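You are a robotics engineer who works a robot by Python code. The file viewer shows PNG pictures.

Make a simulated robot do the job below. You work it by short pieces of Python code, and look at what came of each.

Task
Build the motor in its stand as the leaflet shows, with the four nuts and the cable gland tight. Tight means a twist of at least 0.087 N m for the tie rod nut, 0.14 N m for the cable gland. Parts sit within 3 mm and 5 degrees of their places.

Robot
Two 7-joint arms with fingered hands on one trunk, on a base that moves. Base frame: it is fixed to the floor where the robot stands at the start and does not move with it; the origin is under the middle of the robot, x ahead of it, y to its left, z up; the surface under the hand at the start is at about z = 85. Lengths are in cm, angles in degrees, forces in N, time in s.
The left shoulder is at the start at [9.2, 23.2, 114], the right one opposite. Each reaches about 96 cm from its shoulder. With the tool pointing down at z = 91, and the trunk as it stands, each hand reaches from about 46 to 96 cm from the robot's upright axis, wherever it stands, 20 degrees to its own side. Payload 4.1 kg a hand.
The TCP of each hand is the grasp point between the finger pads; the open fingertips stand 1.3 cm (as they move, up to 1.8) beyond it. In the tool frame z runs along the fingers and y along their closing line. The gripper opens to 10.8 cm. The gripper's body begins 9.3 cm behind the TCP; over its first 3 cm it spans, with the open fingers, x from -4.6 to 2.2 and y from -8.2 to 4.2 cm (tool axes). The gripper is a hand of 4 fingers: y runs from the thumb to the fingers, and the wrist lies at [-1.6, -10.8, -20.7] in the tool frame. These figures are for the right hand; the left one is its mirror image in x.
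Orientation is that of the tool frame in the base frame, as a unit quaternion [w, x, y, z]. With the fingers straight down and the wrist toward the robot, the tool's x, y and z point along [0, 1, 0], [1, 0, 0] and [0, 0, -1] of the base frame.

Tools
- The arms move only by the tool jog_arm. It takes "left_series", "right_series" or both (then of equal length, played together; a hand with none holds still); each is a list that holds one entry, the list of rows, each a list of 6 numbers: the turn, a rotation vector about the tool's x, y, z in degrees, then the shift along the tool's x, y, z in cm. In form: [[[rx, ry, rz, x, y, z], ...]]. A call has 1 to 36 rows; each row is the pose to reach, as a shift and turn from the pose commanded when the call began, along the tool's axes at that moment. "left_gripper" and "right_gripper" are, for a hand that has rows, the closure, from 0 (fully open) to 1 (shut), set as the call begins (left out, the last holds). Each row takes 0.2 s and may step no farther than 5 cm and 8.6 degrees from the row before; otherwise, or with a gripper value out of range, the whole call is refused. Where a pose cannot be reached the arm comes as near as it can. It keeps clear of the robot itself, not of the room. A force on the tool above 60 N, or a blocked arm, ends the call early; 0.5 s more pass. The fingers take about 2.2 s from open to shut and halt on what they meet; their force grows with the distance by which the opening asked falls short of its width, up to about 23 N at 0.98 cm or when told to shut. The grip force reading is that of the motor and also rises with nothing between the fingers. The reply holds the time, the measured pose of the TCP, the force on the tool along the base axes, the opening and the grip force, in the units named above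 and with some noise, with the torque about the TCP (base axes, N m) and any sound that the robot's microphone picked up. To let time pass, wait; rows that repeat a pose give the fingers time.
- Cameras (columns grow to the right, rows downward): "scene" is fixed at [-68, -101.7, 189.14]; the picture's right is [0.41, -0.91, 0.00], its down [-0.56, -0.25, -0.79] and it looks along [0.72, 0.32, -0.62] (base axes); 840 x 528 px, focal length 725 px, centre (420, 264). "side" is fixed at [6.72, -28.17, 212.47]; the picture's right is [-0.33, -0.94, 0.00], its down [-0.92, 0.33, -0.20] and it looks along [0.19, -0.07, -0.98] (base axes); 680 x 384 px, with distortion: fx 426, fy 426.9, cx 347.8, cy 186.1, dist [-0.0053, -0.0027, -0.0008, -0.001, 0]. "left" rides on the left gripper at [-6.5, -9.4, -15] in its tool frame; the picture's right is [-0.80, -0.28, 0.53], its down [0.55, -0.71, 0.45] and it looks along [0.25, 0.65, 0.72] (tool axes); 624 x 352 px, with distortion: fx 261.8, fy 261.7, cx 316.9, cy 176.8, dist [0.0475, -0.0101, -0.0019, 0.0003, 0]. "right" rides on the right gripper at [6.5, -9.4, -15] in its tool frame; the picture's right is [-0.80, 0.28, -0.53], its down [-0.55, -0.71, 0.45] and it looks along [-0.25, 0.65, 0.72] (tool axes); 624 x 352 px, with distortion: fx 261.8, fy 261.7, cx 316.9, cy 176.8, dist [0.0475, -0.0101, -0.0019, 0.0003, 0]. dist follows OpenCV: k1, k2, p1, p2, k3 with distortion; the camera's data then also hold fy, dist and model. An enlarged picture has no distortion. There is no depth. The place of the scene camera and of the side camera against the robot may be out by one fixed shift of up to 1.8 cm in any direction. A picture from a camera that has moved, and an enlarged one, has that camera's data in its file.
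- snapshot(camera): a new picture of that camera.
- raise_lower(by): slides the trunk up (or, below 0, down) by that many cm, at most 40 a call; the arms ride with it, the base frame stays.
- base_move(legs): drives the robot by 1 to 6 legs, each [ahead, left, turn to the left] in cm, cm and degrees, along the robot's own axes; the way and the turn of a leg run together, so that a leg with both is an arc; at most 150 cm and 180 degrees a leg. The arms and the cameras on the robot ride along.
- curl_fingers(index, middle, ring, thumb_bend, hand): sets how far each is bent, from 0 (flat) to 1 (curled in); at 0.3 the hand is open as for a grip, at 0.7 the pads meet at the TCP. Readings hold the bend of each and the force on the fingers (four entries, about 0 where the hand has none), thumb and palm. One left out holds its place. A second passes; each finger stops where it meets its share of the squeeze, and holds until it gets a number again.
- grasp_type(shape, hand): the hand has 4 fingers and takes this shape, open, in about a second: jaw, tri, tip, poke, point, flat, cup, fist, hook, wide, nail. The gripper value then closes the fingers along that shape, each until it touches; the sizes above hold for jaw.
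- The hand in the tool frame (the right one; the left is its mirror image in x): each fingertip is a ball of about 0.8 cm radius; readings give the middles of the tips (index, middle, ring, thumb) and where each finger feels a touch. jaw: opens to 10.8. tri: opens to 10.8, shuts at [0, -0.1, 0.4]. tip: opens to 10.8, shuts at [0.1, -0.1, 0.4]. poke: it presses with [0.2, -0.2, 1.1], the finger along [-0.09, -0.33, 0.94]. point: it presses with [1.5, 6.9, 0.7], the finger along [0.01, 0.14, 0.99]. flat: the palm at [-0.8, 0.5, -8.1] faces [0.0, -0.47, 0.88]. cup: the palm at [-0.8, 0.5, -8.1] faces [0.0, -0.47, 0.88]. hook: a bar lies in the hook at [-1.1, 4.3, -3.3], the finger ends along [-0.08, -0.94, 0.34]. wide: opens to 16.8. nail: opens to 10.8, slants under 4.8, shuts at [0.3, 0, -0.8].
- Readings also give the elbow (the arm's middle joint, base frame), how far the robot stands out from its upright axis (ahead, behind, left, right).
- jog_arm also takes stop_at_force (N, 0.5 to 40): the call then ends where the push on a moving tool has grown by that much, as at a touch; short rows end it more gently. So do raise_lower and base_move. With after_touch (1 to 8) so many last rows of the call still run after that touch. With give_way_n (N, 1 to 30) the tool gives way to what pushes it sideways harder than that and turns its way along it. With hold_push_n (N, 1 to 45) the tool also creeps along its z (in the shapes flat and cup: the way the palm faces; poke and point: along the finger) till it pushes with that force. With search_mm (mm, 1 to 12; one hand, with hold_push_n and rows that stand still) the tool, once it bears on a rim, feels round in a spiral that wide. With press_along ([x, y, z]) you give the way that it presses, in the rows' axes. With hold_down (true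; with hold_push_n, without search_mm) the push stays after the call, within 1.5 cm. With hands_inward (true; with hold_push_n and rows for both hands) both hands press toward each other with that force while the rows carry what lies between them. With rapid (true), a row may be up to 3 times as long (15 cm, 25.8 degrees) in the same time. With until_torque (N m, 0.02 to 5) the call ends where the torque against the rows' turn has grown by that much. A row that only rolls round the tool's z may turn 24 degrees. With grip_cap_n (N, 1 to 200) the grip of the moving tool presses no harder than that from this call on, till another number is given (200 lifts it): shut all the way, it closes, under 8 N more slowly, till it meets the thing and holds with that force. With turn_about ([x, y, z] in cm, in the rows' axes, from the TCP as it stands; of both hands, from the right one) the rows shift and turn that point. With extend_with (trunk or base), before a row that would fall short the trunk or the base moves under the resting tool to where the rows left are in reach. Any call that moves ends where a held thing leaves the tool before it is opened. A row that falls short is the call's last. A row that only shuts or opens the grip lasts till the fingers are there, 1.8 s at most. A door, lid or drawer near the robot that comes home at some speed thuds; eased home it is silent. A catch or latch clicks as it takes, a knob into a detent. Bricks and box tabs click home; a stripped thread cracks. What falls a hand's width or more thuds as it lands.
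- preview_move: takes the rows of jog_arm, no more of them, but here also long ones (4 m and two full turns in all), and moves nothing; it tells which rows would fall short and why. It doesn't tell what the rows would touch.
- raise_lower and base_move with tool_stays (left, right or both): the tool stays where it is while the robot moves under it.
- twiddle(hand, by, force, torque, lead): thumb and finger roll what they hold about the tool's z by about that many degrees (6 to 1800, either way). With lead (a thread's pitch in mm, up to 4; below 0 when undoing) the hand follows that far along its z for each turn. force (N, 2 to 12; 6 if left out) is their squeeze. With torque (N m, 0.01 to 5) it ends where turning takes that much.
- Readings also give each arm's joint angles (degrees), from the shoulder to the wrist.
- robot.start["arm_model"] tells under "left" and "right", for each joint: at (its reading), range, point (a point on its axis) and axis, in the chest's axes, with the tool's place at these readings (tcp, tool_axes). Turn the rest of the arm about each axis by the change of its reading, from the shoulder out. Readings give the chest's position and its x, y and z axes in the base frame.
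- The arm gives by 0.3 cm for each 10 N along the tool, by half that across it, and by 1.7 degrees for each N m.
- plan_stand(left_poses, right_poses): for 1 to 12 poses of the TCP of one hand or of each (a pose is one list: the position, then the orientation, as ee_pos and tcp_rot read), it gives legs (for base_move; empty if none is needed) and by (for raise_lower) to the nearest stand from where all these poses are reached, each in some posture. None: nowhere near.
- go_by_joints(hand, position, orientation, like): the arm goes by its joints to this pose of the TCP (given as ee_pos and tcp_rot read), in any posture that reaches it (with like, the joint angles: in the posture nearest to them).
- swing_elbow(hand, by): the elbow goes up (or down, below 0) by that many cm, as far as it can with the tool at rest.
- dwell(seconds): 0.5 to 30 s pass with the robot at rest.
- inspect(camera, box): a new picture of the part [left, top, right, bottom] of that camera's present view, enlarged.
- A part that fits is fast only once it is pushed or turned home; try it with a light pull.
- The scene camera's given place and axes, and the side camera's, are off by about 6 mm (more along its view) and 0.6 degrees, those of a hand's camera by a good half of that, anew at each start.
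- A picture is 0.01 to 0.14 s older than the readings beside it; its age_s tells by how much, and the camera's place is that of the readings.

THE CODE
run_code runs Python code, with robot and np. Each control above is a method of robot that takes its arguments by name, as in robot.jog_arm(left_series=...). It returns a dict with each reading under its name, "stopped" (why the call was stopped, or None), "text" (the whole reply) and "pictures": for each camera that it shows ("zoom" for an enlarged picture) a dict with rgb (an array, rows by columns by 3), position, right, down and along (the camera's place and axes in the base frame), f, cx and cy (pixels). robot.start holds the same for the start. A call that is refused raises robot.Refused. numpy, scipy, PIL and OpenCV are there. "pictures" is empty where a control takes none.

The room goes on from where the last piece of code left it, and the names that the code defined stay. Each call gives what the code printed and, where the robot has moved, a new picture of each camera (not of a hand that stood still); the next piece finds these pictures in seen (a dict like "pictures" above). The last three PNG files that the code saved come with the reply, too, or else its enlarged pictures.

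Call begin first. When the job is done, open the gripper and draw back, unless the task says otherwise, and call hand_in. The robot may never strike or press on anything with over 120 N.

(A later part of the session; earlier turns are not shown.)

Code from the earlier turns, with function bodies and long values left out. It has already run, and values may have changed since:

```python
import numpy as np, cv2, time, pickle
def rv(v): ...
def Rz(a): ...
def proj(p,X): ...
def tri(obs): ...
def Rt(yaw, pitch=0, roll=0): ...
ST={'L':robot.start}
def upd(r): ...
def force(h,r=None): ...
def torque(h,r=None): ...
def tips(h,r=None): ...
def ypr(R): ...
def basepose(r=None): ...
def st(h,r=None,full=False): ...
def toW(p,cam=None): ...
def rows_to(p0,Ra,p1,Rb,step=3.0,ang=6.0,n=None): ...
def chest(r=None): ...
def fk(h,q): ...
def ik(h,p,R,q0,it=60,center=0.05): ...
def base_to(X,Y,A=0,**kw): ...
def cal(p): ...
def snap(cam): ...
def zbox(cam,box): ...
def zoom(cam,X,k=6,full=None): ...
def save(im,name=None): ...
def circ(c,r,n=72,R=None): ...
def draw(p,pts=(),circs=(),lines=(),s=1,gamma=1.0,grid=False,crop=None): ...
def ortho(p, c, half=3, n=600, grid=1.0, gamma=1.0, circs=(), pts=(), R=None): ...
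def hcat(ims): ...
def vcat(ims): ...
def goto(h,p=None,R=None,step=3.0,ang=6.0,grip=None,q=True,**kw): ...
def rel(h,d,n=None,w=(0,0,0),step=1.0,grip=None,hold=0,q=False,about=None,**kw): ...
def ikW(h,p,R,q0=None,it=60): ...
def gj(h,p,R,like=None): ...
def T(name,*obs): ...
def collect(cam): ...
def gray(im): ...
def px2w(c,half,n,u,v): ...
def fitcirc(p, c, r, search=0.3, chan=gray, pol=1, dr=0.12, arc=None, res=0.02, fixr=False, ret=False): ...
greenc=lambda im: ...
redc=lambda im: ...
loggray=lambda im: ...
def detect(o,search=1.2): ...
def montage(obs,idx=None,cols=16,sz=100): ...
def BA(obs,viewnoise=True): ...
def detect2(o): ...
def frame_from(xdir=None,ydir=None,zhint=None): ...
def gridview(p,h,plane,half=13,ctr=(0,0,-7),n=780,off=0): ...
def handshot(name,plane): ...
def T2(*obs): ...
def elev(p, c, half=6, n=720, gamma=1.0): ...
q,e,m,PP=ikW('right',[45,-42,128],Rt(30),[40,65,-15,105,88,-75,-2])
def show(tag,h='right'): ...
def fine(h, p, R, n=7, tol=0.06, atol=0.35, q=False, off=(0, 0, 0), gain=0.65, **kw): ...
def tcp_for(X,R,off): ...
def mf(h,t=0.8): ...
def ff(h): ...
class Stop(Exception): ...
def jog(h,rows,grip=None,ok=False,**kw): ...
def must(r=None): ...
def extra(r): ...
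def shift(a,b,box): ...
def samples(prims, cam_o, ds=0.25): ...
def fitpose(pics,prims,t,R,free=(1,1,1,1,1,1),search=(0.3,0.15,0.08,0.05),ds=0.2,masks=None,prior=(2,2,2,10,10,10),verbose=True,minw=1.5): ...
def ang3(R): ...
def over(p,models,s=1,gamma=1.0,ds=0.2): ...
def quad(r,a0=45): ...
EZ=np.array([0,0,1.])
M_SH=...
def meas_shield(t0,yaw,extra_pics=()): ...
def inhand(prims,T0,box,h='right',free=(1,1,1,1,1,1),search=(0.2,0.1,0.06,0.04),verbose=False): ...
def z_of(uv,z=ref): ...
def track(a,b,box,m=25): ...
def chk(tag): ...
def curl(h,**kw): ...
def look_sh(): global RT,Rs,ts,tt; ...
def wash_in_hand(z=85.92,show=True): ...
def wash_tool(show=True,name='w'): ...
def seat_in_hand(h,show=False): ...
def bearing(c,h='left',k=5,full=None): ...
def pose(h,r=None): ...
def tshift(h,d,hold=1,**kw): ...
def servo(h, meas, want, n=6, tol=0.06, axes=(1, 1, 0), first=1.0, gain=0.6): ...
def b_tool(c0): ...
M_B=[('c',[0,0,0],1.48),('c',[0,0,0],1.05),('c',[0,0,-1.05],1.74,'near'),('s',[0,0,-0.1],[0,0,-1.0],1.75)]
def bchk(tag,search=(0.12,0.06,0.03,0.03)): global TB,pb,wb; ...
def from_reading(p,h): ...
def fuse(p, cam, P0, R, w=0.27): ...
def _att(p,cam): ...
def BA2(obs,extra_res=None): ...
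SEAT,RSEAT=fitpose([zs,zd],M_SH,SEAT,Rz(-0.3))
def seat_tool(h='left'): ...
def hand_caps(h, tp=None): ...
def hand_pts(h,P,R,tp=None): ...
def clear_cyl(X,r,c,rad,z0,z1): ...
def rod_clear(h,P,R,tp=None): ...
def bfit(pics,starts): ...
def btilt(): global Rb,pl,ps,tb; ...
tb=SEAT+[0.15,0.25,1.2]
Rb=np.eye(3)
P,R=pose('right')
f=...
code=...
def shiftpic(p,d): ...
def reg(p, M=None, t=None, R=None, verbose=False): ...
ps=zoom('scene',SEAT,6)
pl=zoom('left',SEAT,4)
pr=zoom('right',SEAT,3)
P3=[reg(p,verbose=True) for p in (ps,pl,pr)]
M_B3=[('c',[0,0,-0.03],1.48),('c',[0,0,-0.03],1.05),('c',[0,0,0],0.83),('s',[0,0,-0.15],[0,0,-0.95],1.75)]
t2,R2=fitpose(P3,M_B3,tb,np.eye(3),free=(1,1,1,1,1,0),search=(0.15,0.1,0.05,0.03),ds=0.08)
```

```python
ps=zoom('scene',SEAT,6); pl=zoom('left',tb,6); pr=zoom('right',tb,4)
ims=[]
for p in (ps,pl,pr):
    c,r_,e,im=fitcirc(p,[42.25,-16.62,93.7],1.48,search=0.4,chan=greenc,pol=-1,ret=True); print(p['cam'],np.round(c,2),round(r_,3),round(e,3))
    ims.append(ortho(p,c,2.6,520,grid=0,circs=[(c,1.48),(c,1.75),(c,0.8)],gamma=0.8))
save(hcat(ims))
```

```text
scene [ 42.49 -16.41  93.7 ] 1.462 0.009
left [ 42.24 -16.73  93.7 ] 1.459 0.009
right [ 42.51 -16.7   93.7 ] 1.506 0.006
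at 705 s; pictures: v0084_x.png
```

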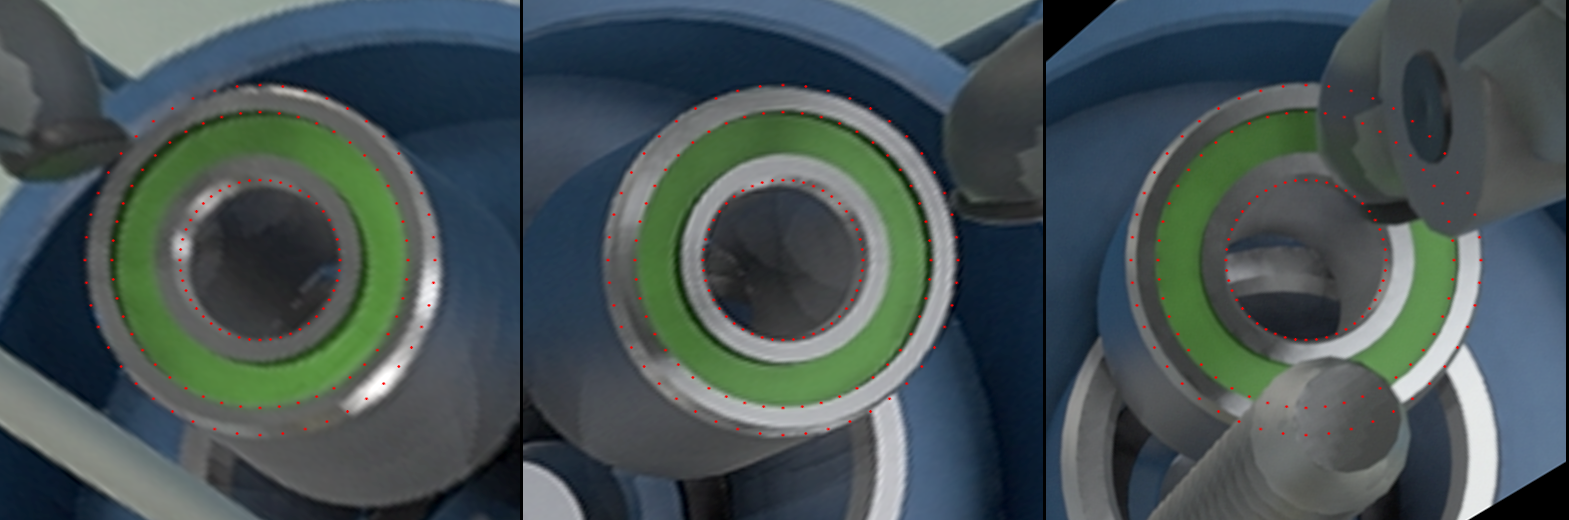

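```python
P,R=pose('right'); print([np.round(rod_clear('right',P+EZ*z,R).min(),2) for z in range(0,12,2)])
rel('right',[0,0,10.5],step=1.5)
goto('right',[42.3,-16.6,107.5],Rt(-8))
for g in (0.55,0.62,0.68,0.72):
    jog('right',[[0]*6]*3,grip=g); ff('right')
tp=np.array(ST['L']['right_fingertips'])
B=np.array([42.33,-16.58,93.87])
for yaw in (-20,-15,-12,-10,-8,-5,0):
    R=Rt(yaw); print(yaw,[np.round(min(rod_clear('right',c+EZ*(0.4+z),R,tp).min() for z in range(0,10)),2) for c in (B,SEAT+EZ*0.8)], rod_clear('right',B+0.4*EZ,R,tp))
```

```text
[np.float64(1.01), np.float64(1.51), np.float64(1.6), np.float64(2.33), np.float64(2.33), np.float64(2.76)]
R p [ 44.2  -16.27 107.39] ypr [ 8.1 -0.1 -4.3] F [-0.5 -0.3  0.8] T [ 0.   -0.01  0.  ] w 1.77 g 0.0 stop: None
  tips [[0.05, 3.21, 0.54], [-0.98, -0.33, -5.07], [-2.74, -0.78, -6.03], [-0.34, -3.23, 0.29]] ff [0.0, 0.1, 0.0, 0.1, 0.0, 0.0] w 4.47 g 0.1
  tips [[0.06, 2.81, 0.4], [-0.98, -0.33, -5.07], [-2.74, -0.78, -6.03], [-0.17, -2.85, 0.28]] ff [0.0, 0.1, 0.0, 0.1, 0.0, 0.0] w 4.02 g 0.0
  tips [[-0.05, 2.5, 0.51], [-0.98, -0.42, -5.12], [-2.74, -0.78, -6.03], [-0.2, -2.6, 0.36]] ff [0.1, 0.1, 0.0, 0.0, 0.1, 0.0] w 3.43 g 0.1
  tips [[0.0, 2.31, 0.47], [-1.03, -0.45, -5.14], [-2.72, -0.68, -5.98], [-0.13, -2.29, 0.3]] ff [0.1, 0.0, 0.0, 0.1, 0.0, 0.0] w 3.21 g 0.2
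-20 [np.float64(-0.54), np.float64(0.57)] [ 2.238  1.337  1.692 -0.544]
-15 [np.float64(-0.69), np.float64(0.39)] [ 2.07   1.533  1.475 -0.693]
-12 [np.float64(-0.71), np.float64(0.27)] [ 1.95   1.677  1.349 -0.712]
-10 [np.float64(-0.69), np.float64(0.2)] [ 1.868  1.783  1.264 -0.693]
-8 [np.float64(-0.65), np.float64(0.12)] [ 1.774  1.896  1.192 -0.649]
-5 [np.float64(-0.54), np.float64(0.03)] [ 1.635  2.075  1.078 -0.543]
0 [np.float64(-0.29), np.float64(-0.11)] [ 1.368  2.39   0.942 -0.288]
at 713 s; pictures: scene, right, side
```

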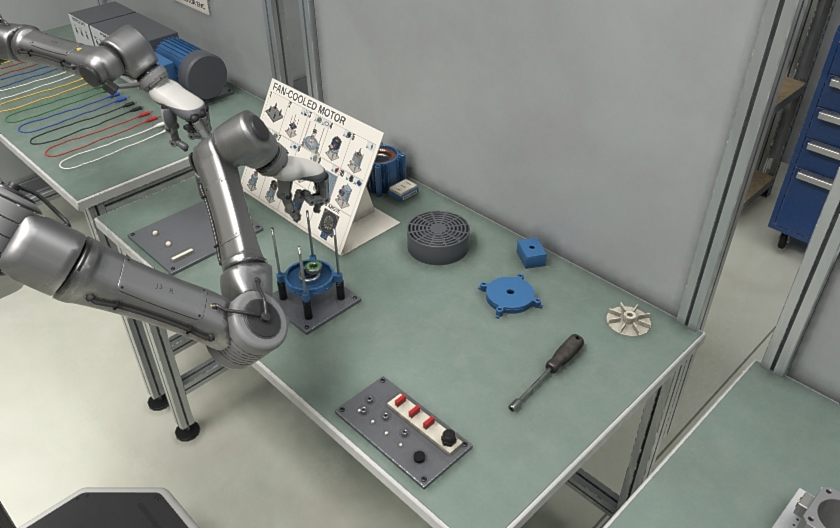

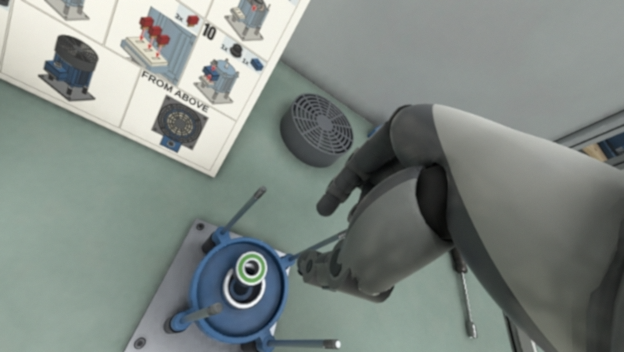

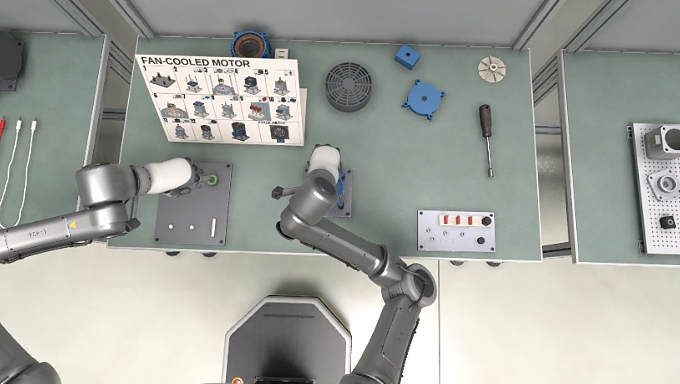

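```python
tpo=np.array([[0.05,3.1,0.52],[-0.98,-0.33,-5.07],[-2.74,-0.78,-6.03],[-0.25,-3.1,0.3]])
mid=np.array([-0.09,-0.03,0.42])
for pitch in (2,-2):
    R=Rt(0,pitch,0); print(pitch,(R@np.array([0,2.5,0.5]))[2],(R@np.array([-0.2,-2.55,0.33]))[2])
for roll in (0,-3,-5,-7,-9):
  out=[]
  for yaw in (-15,-10,-5,0,5,10):
    R=Rt(yaw,2,roll); out.append([np.round(min(rod_clear('right',c-R@mid+EZ*z,R,tpo).min() for z in np.arange(0,10,1.0)),2) for c in (B,SEAT+EZ*0.7)])
  print(roll,np.array(out).tolist())
```

```text
2 -0.41244667175329547 -0.41879268950767906
-2 -0.5869441552658003 -0.24080525632492417
0 [[-0.39, 0.37], [-0.44, 0.13], [-0.37, -0.1], [-0.2, -0.3], [0.02, -0.45], [0.2, -0.48]]
-3 [[-0.07, 0.76], [-0.02, 0.72], [0.11, 0.53], [0.3, 0.29], [0.53, 0.05], [0.3, -0.12]]
-5 [[0.19, 0.44], [0.29, 0.68], [0.44, 0.79], [0.45, 0.69], [0.22, 0.43], [-0.01, 0.2]]
-7 [[0.36, 0.1], [0.48, 0.33], [0.35, 0.51], [0.12, 0.61], [-0.1, 0.79], [-0.31, 0.56]]
-9 [[0.41, -0.18], [0.23, -0.03], [0.03, 0.21], [-0.21, 0.3], [-0.42, 0.45], [-0.58, 0.67]]
at 713 s; pictures: none, as the robot has not moved
```

```python
RB=Rt(-3,2,-5)
jog('right',[[0]*6]*3,grip=0.58); ff('right')
fine('right',B+EZ*12,RB,off=mid,tol=0.15)
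goto('right',tcp_for(B+EZ*1.8,RB,mid),RB,step=1.0,stop_at_force=4); must()
fine('right',B+EZ*1.6,RB,off=mid)
def meas_b(cams=('scene','left'),show=False):
    global tb,Rb,PP
    PP=[zoom(c,SEAT+EZ*0.5,6 if c=='scene' else (5 if c=='left' else 3)) for c in cams]
    ts,_=fitpose(PP,M_SH,SEAT,Rz(-0.4),free=(1,1,1,0,0,0),search=(0.2,0.1,0.05,0.03),ds=0.12,verbose=False)
    return ts
ts=meas_b(); print(ts)
pr=zoom('right',B,3)
c,r_,e=fitcirc(pr,B-EZ*0.03,1.47,search=0.3,chan=greenc,pol=-1); Ph,Rh=pr['hand']; print('bearing in tool',Rh.T@(c-Ph),r_,e,'want',mid+RB.T@(-EZ*1.6))
save(vcat([hcat([draw(PP[0]),draw(PP[1])]),draw(pr,circs=[(c,1.47)])]))
```

```text
tips [[-0.01, 2.9, 0.4], [-1.03, -0.45, -5.14], [-2.64, -0.86, -6.0], [-0.36, -3.09, 0.25]] ff [0.0, 0.0, 0.0, 0.1, 0.0, 0.1] w 4.54 g 0.1
fine 2 err [ 0.05 -0.04 -0.09] R p [ 42.4  -16.5  106.19] ypr [-3.1  2.  -4.7] F [-0.  -0.5 -0.2] T [-0.    0.01  0.  ] w 4.57 g 0.1 stop: None
fine 5 err [0.04 0.03 0.02] R p [ 42.39 -16.43  95.9 ] ypr [-3.   2.2 -5.1] F [0.3 0.2 0.3] T [0.02 0.04 0.02] w 4.57 g 0.0 stop: None
[ 40.745 -16.98   92.688]
bearing in tool [-0.033 -0.073  2.103] 1.4720667814211672 0.003423953215480837 want [ 0.049 -0.086  2.013]
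at 723 s; pictures: scene, right, side, v0085_x.png
```

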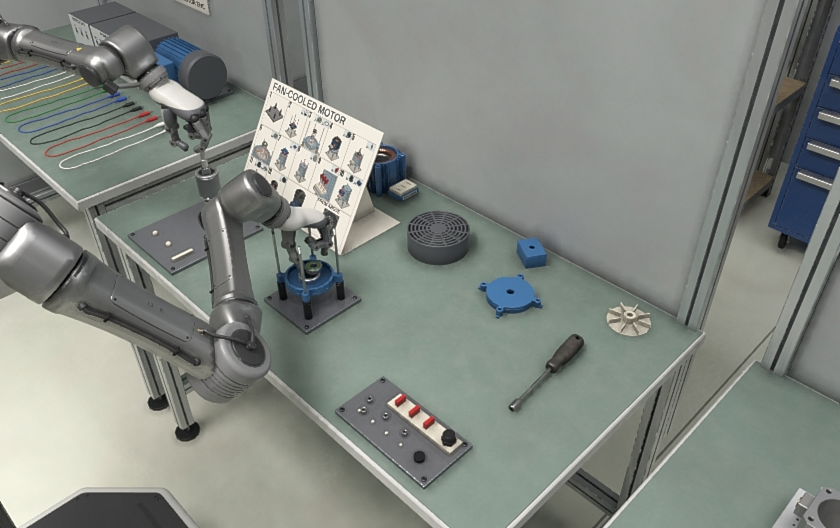

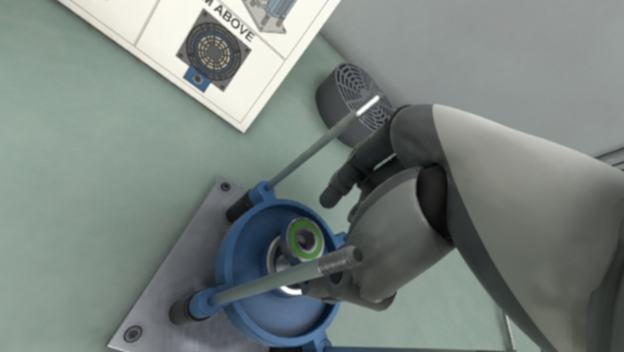

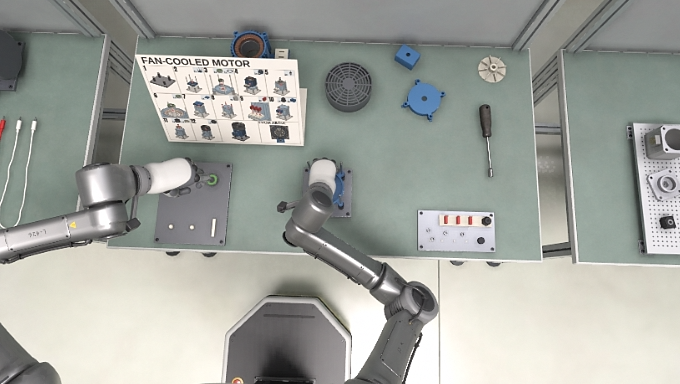

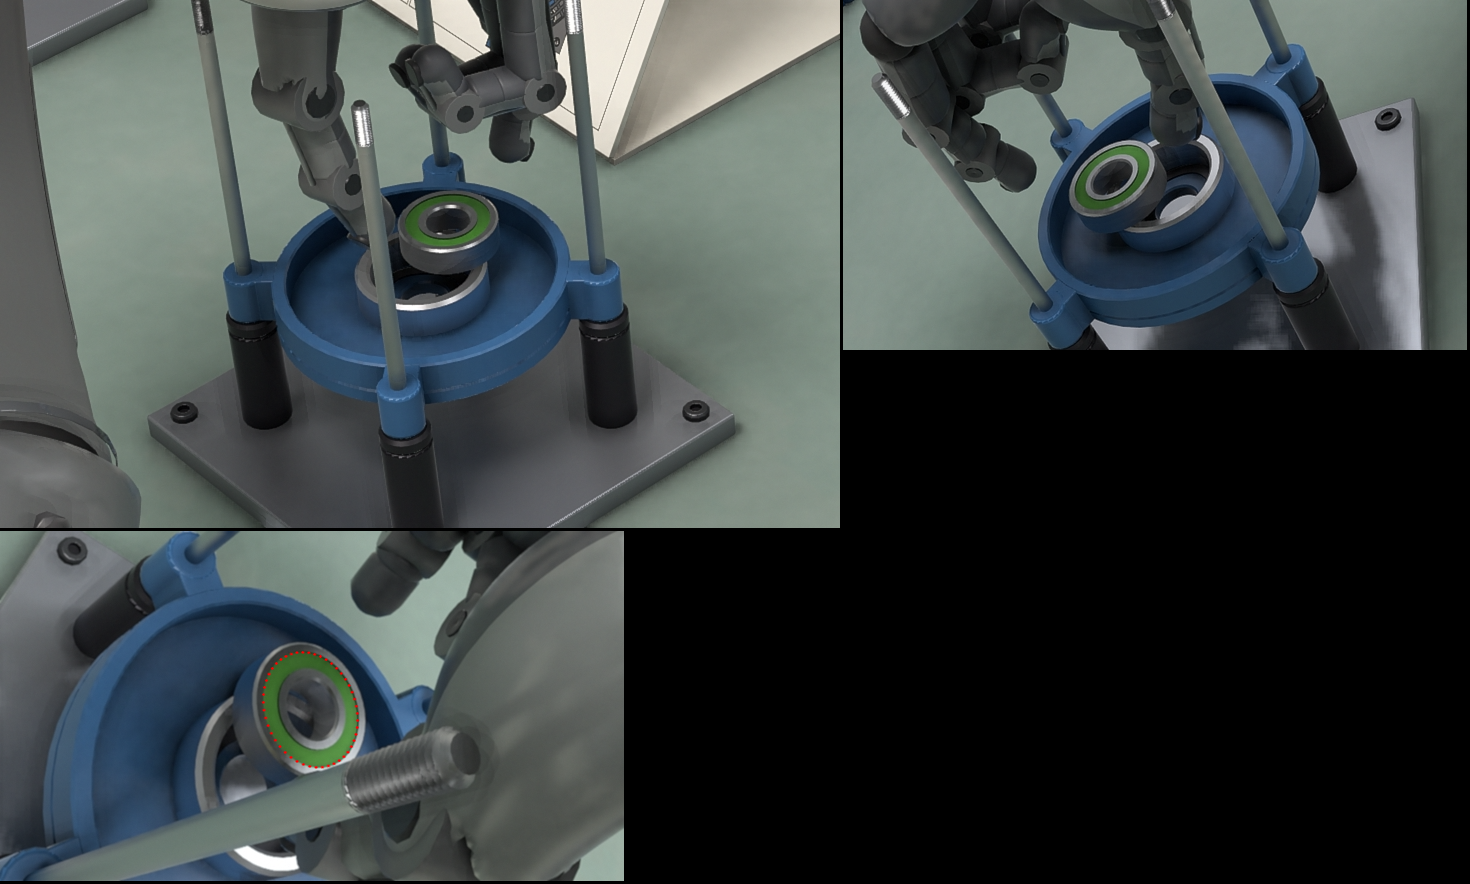

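```python
rel('right',[0,-0.03,-1.62],step=0.4,hold=1,stop_at_force=3); must()
def btool_r(c0):
    pr=zoom('right',c0,3); c,r_,e=fitcirc(pr,c0,1.47,search=0.3,chan=greenc,pol=-1); Ph,Rh=pr['hand']; return Rh.T@(c-Ph),r_,pr,c
t_,r_,pr,c=btool_r(B-0.03*EZ); print(t_,r_,'want',mid)
jog('right',[[0]*6]*3,grip=0.64); ff('right')
jog('right',[[0]*6]*12,grip=1.0,grip_cap_n=3); st('right'); ff('right')
t_,r_,pr,c=btool_r(B-0.03*EZ); print(t_,r_)
tb=B.copy(); Rb=np.eye(3); btilt()
save(vcat([hcat([draw(ps,s=2)[250:760,560:1160],draw(pl,s=2,gamma=0.7)[100:610,300:950]]),draw(pr,circs=[(c,1.47)])]))
```

```text
R p [ 42.18 -16.59  94.29] ypr [-3.   2.2 -5.1] F [-0.8  0.1  0.6] T [0.   0.   0.01] w 4.57 g 0.0 stop: None
[-0.076  0.097  0.499] 1.47189513001814 want [-0.09 -0.03  0.42]
  tips [[-0.02, 2.79, 0.49], [-0.93, -0.42, -5.16], [-2.64, -0.86, -6.0], [-0.24, -2.67, 0.32]] ff [0.1, 0.1, 0.0, 0.1, 0.0, 0.0] w 3.73 g 0.0
R p [ 42.18 -16.58  94.31] ypr [-3.   2.2 -5.1] F [ 0.7 -0.4 -0.2] T [-0.03 -0.01  0.  ] w 2.57 g 3.2 stop: None
  tips [[0.0, 2.1, 0.45], [-0.86, -0.37, -5.76], [-2.67, -0.68, -6.48], [-0.07, -2.34, 0.2]] ff [3.7, 0.0, 0.0, 0.1, 3.8, 0.1] w 2.57 g 3.2
[-0.059 -0.081  0.513] 1.4794366827725984
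bearing [ 42.07 -16.58  93.87] [-1.8 -0.6] score 99.5
at 729 s; pictures: scene, right, side, v0086_x.png
```

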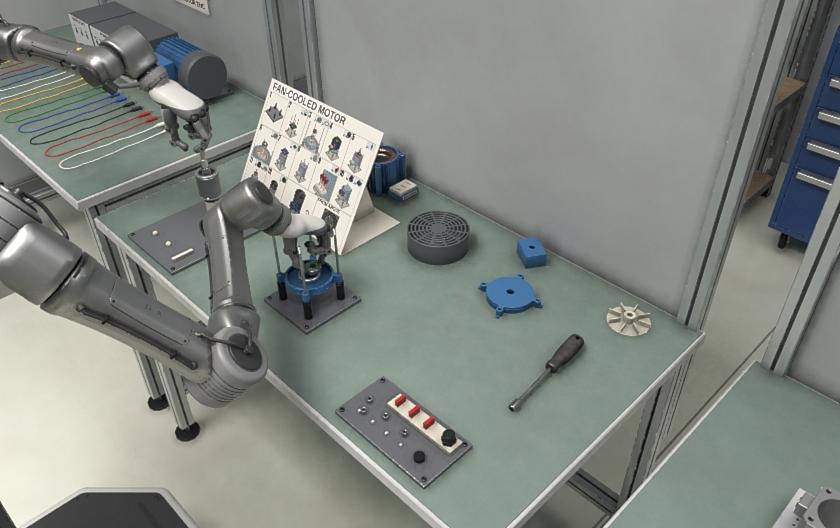

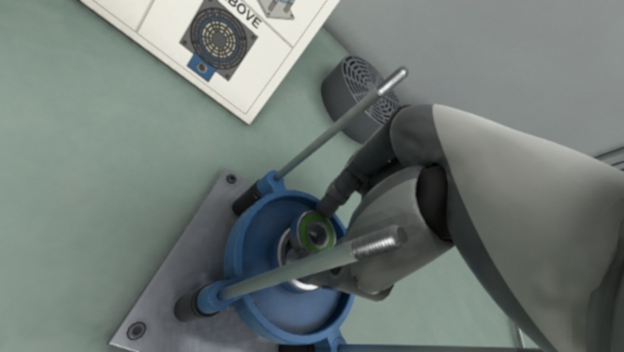

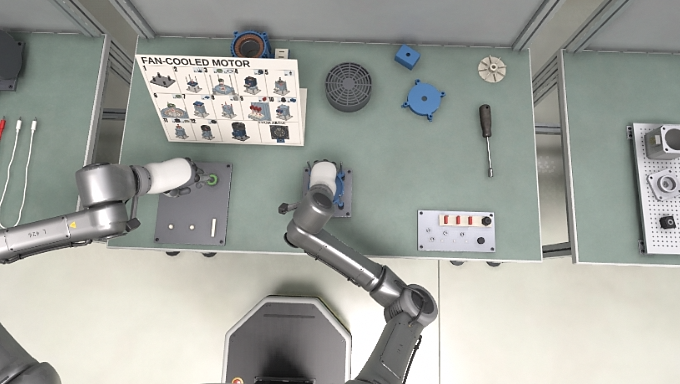

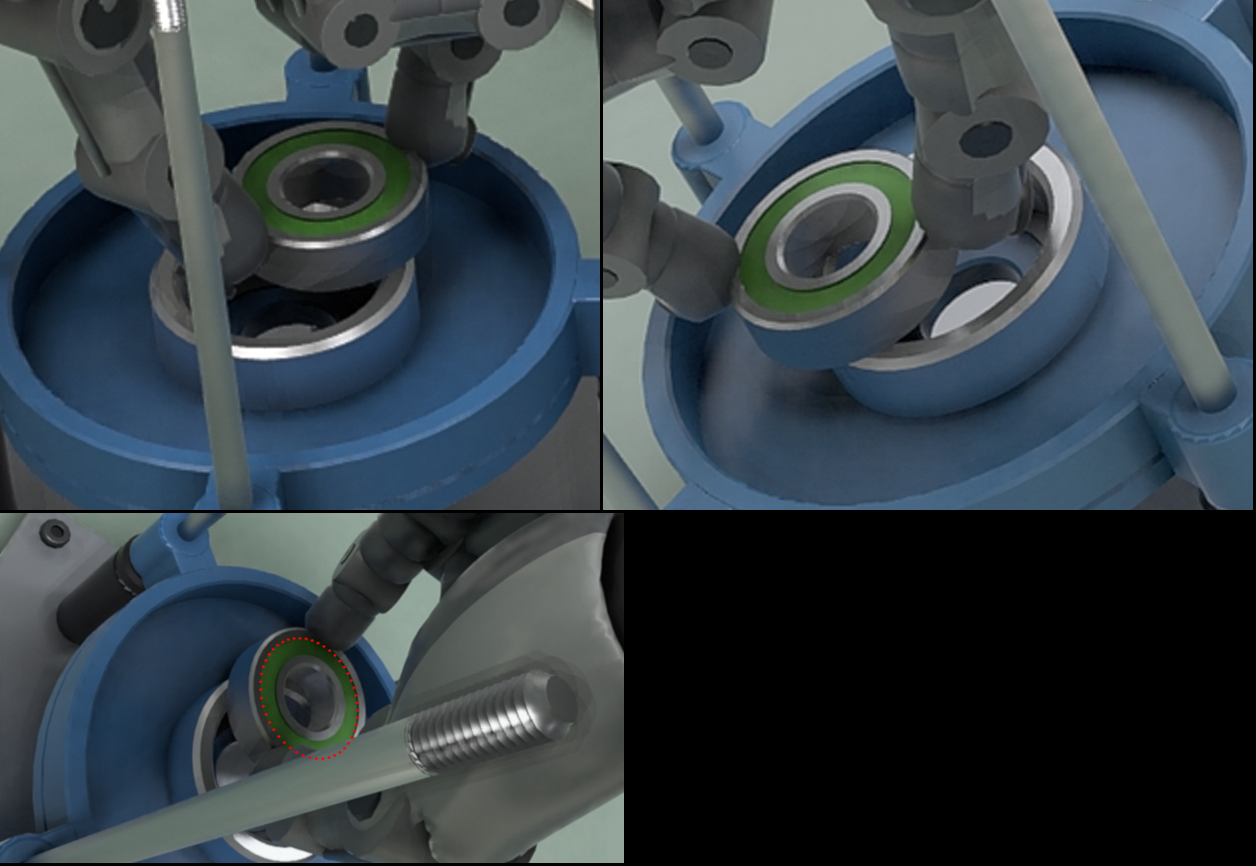

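```python
rel('right',[0,0,0.25],hold=2,step=0.1); btilt(); ff('right')
for i in range(2):
    mf('right',2.0); btilt(); ff('right')
save(hcat([draw(ps,s=2)[250:760,560:1160],draw(pl,s=2,gamma=0.7)[100:610,300:950]]))
```

```text
R p [ 42.29 -16.47  94.68] ypr [-3.   2.2 -5.1] F [-0.7 -0.4  0.5] T [-0.01  0.01  0.  ] w 1.4 g 0.0 stop: stopped in row 5 (right hand): the held thing left the tool; the commanded pose is now the measured one
right_touch: [-, -, -, [0.1, -1.0, 0.87]] | stopped in row 5 (right hand): the held thing left the tool; the commanded pose is now the measured one
Traceback (most recent call last):
  File "code107", line 1, in <module>
    rel('right',[0,0,0.25],hold=2,step=0.1); btilt(); ff('right')
    ~~~^^^^^^^^^^^^^^^^^^^^^^^^^^^^^^^^^^^^
Stop: stopped in row 5 (right hand): the held thing left the tool; the commanded pose is now the measured one
at 730 s; pictures: scene, right, side
```

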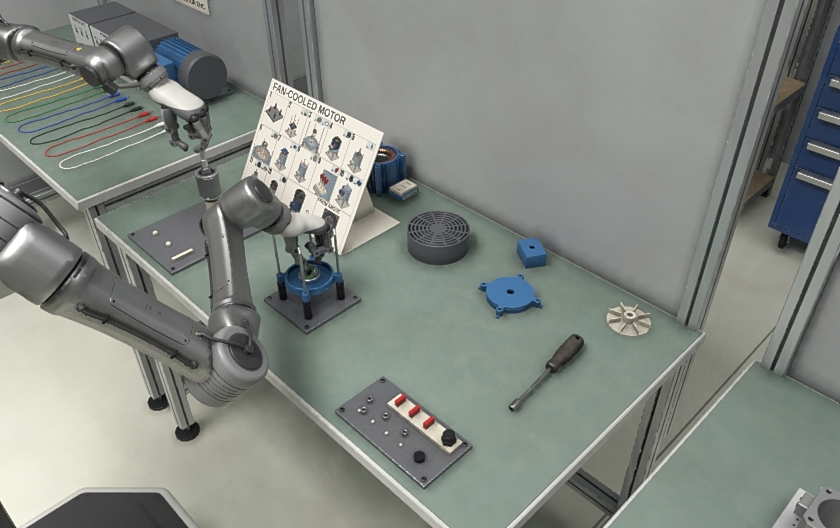

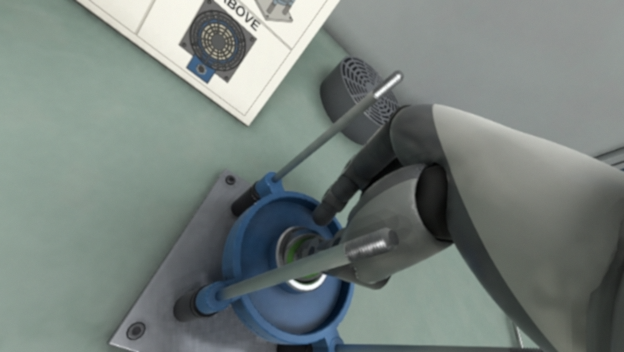

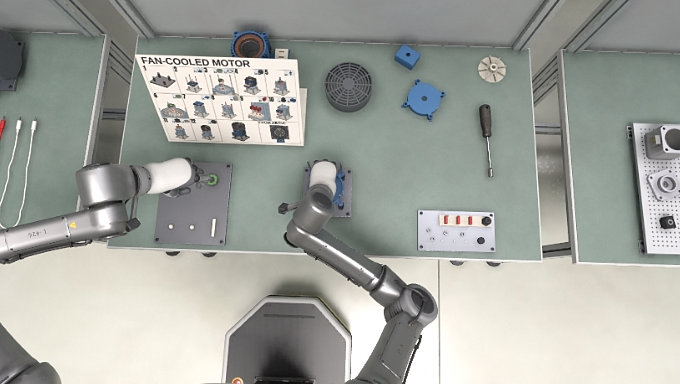

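```python
tb=SEAT+[0,0,0.8]; Rb=rv([0,-20,0]); btilt(); ff('right'); print(tips('right')); print(mf('right',0.5))
pr=zoom('right',SEAT,3)
save(vcat([hcat([over(ps,[(M_B,tb,Rb)],s=2)[250:760,560:1160],over(pl,[(M_B,tb,Rb)],s=2,gamma=0.7)[100:610,300:950]]),draw(pr)]))
```

```text
bearing [ 40.58 -16.84  93.23] [-31.1  -0.2] score 58.5
  tips [[0.03, 1.38, 0.36], [-0.91, -0.43, -5.08], [-2.73, -0.73, -5.99], [0.06, -1.58, 0.34]] ff [0.0, 0.0, 0.1, 0.0, 0.5, 0.1] w 1.4 g 0.0
[[ 43.681 -16.544  94.371]
 [ 41.644 -16.89   99.801]
 [ 41.213 -18.602 100.857]
 [ 40.728 -16.356  94.277]]
[-0.654 -0.251  1.43 ]
at 731 s; pictures: scene, right, side, v0087_x.png
```

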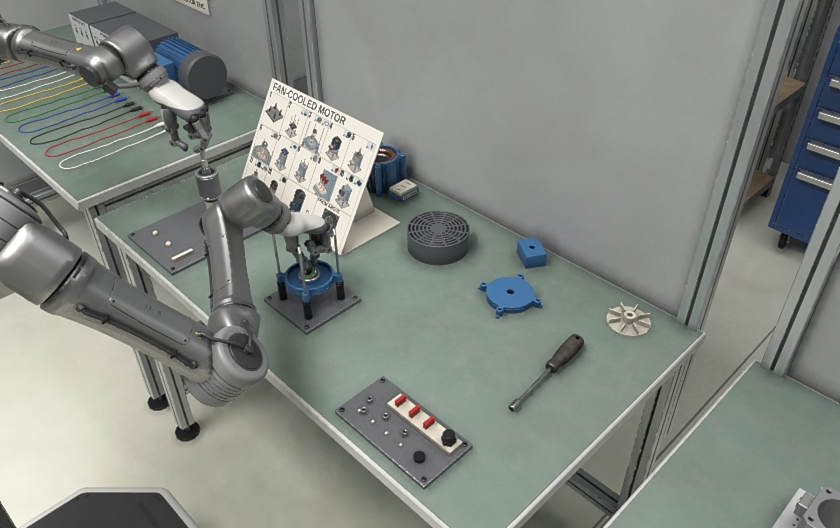

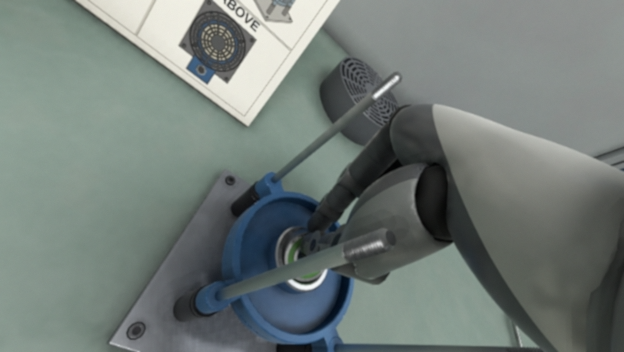

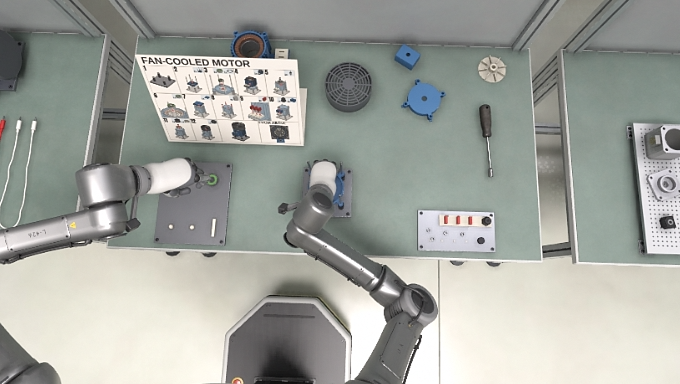

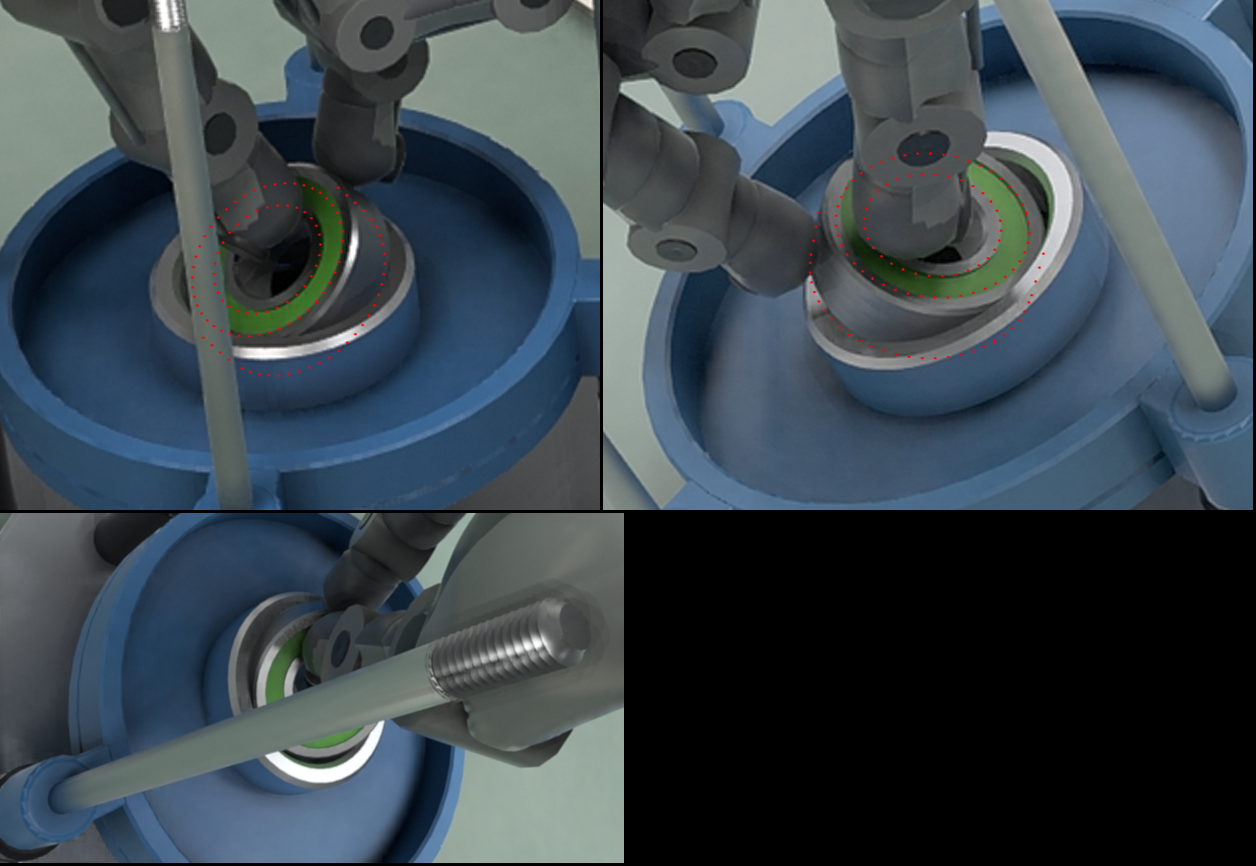

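```python
rel('right',[0,0,0.25],hold=3,grip=0.8,grip_cap_n=200,ok=True); ff('right')
RL=Rt(3,0,-5)
th=np.array(ST['L']['right_fingertips'][3])
T0=np.array([40.45,-16.85,93.8])
print(rod_clear('right',tcp_for(T0,RL,th),RL),rod_clear('right',tcp_for(T0+[2,0,0.5],RL,th),RL))
fine('right',T0+[-0.3,0,0.7],RL,off=th,tol=0.08)
for i in range(6):
    r=rel('right',[0.06,0,-0.14],hold=1,q=True); f=mf('right',0.5); print(i,np.round(f,1),np.round(tips('right')[3],2),ST['L']['right_finger forces'])
    if np.linalg.norm(f)>1.3: break
btilt()
save(hcat([over(ps,[(M_B,tb,Rb)],s=2)[250:760,560:1160],over(pl,[(M_B,tb,Rb)],s=2,gamma=0.7)[100:610,300:950]]))
```

```text
R p [ 42.13 -16.39  94.9 ] ypr [-3.   2.2 -5.1] F [-0.6 -0.3  1. ] T [ 0.01 -0.01 -0.01] w 2.16 g 0.0 stop: None
  tips [[0.03, 1.74, 0.43], [-0.9, -0.44, -5.34], [-2.65, -0.76, -6.13], [-0.14, -1.94, 0.28]] ff [0.1, 0.0, 0.0, 0.0, 0.0, 0.1] w 2.16 g 0.0
[0.419 1.999 1.494 0.661] [0.614 3.116 2.845 0.624]
fine 7 err [ 0.02  0.04 -0.09] R p [ 42.09 -16.54  94.68] ypr [ 3.   0.1 -5.2] F [-0.6 -0.3  0.6] T [ 0.   -0.04  0.  ] w 2.3 g 0.0 stop: None
0 [-0.4  0.  -0.1] [ 40.2  -16.81  94.24] [0.0, 0.1, 0.0, 0.0, 0.0, 0.0]
1 [ 0.1 -0.1  0.1] [ 40.39 -16.69  94.07] [0.0, 0.1, 0.0, 0.1, 0.1, 0.0]
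2 [ 0.2  0.2 -0.2] [ 40.38 -16.74  93.99] [0.1, 0.1, 0.0, 0.1, 0.0, 0.0]
3 [-0.  -0.1  0.1] [ 40.43 -16.79  93.96] [0.0, 0.1, 0.0, 0.0, 0.0, 0.0]
4 [-1.   1.   1.5] [ 40.47 -16.86  93.81] [0.0, 0.0, 0.0, 0.0, 1.6, 0.1]
bearing [ 40.54 -16.87  93.2 ] [-32.8   0.3] score 64.8
at 743 s; pictures: scene, right, side, v0088_x.png
```

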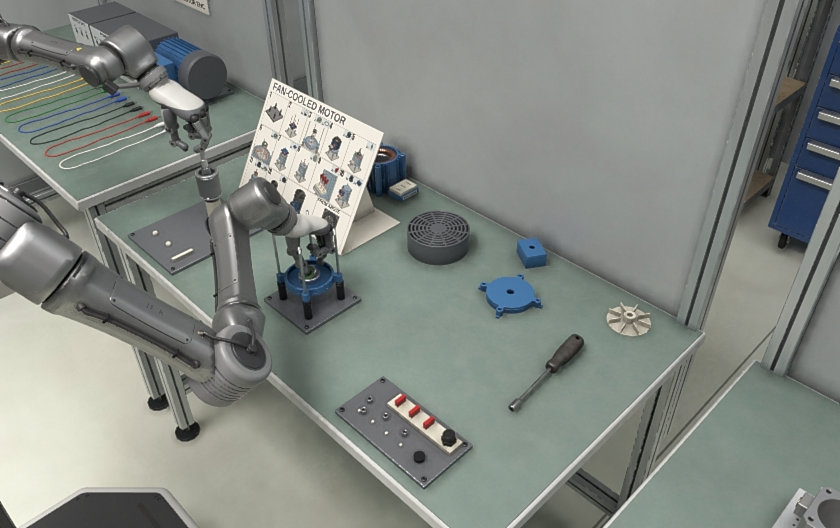

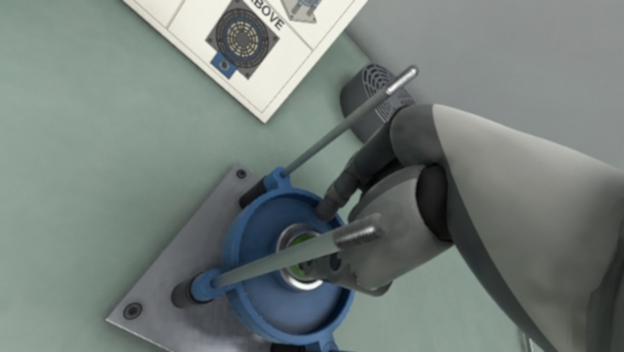

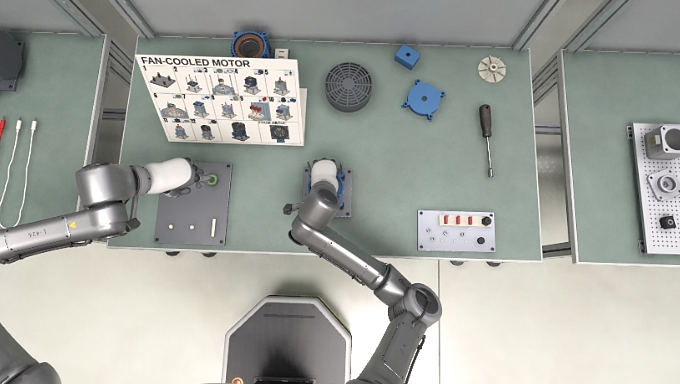

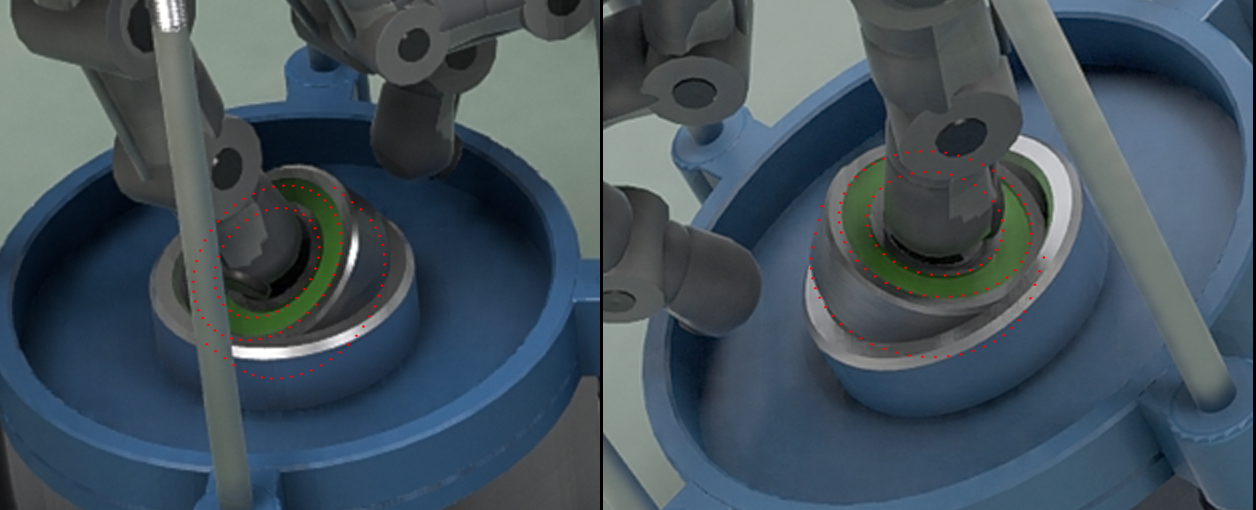

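```python
f=np.zeros(3)
for i in range(22):
    fh=np.linalg.norm(f[:2]); dy=np.clip(f[1]*0.02,-0.04,0.04)
    d=[0.11,dy,0.0] if fh<2.5 and f[2]<2.2 else [0.0,dy,0.09]
    r=rel('right',d,hold=1,q=True); f=mf('right',0.5); print(i,np.round(d,2),np.round(f,1),np.round(tips('right')[3],2),end=' '); btilt()
    o_=tb-1.1*Rb[:,2]-SEAT
    if np.linalg.norm(f)>7 or Rb[0,2]>0.2 or np.linalg.norm(o_[:2])>1.35 or tips('right')[3][0]>42.4: break
save(hcat([over(ps,[(M_B,tb,Rb)],s=2)[250:760,560:1160],over(pl,[(M_B,tb,Rb)],s=2,gamma=0.7)[100:610,300:950]]))
```

```text
0 [0.11 0.   0.  ] [-0.1 -0.4  0.6] [ 40.48 -16.93  93.69] bearing [ 40.55 -16.83  93.21] [-32.   -0.3] score 62.8
1 [ 0.11 -0.01  0.  ] [-0.2 -0.   0. ] [ 40.78 -16.77  93.65] bearing [ 40.58 -16.77  93.38] [-28.5  -0.6] score 63.0
2 [ 0.11 -0.    0.  ] [-0.7  0.2  0.9] [ 40.79 -16.76  93.55] bearing [ 40.63 -16.88  93.31] [-27.3   0.7] score 64.3
3 [0.11 0.   0.  ] [-1.5  0.8  1.3] [ 40.81 -16.74  93.68] bearing [ 40.6  -16.79  93.39] [-28.1  -0.9] score 62.5
4 [0.11 0.02 0.  ] [-1.8  0.   1.3] [ 40.88 -16.84  93.71] bearing [ 40.77 -16.95  93.44] [-24.4   4.8] score 64.3
5 [0.11 0.   0.  ] [-2.1  0.1  2.4] [ 40.88 -16.8   93.74] bearing [ 40.78 -16.95  93.47] [-22.7   4.6] score 65.4
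6 [0.   0.   0.09] [-2.4 -1.1  1.7] [ 40.98 -16.91  93.78] bearing [ 40.85 -16.93  93.48] [-18.3   4.4] score 63.0
7 [ 0.   -0.02  0.09] [-1.1 -0.5  1.1] [ 41.1  -16.78  93.89] bearing [ 40.92 -16.91  93.54] [-17.5   2.8] score 64.4
8 [ 0.11 -0.01  0.  ] [-0.8 -1.1  0.7] [ 41.21 -16.86  93.93] bearing [ 40.98 -16.92  93.6 ] [-19.9   4.3] score 65.8
9 [ 0.11 -0.02  0.  ] [-1.3  0.4  1.8] [ 41.26 -16.91  94.08] bearing [ 41.07 -16.97  93.68] [-17.2   3.3] score 73.3
10 [0.11 0.01 0.  ] [-2.2 -0.8  2. ] [ 41.32 -16.9   94.06] bearing [ 41.08 -16.93  93.64] [-13.3   2.6] score 68.6
11 [ 0.11 -0.02  0.  ] [-1.2 -0.6  2.1] [ 41.51 -16.86  94.16] bearing [ 41.39 -16.91  93.74] [-13.    2.3] score 70.5
12 [ 0.11 -0.01  0.  ] [-1.   0.2  2.3] [ 41.81 -16.85  94.04] bearing [ 41.45 -16.92  93.81] [-13.1   2.1] score 75.0
13 [0.   0.   0.09] [-1.6  0.7  2.2] [ 41.82 -16.85  94.04] bearing [ 41.44 -16.92  93.79] [-10.6   2.3] score 74.6
14 [0.11 0.01 0.  ] [-1.5 -0.2  2.4] [ 41.88 -16.88  94.09] bearing [ 41.46 -16.91  93.8 ] [-11.2   2.1] score 74.1
15 [ 0.   -0.    0.09] [-0.9  0.   1.4] [ 41.71 -16.83  94.07] bearing [ 41.59 -16.91  93.83] [-8.4  2.3] score 75.0
16 [0.11 0.   0.  ] [-0.2  0.5  2. ] [ 42.03 -16.82  94.03] bearing [ 41.83 -16.9   93.89] [-6.9  2.4] score 74.8
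17 [0.11 0.01 0.  ] [0.3 0.2 1.6] [ 42.04 -16.82  94.08] bearing [ 41.77 -16.93  93.88] [-8.6  2.6] score 75.9
18 [0.11 0.   0.  ] [-0.   0.4  2.8] [ 42.01 -16.87  94.07] bearing [ 41.82 -16.93  93.89] [-6.9  2.7] score 73.1
19 [0.   0.01 0.09] [-0.5 -0.2  0.8] [ 42.1  -16.92  94.16] bearing [ 41.92 -16.93  93.89] [-4.2  2.5] score 74.2
20 [ 0.11 -0.    0.  ] [-0.2 -0.   0.6] [ 42.35 -16.81  94.3 ] bearing [ 42.05 -16.88  93.86] [-3.6  2.8] score 69.2
21 [ 0.11 -0.    0.  ] [-0.3  0.3  0.9] [ 42.36 -16.87  94.17] bearing [ 42.08 -16.88  93.86] [-3.7  2.3] score 68.8
at 769 s; pictures: scene, right, side, v0089_x.png
```

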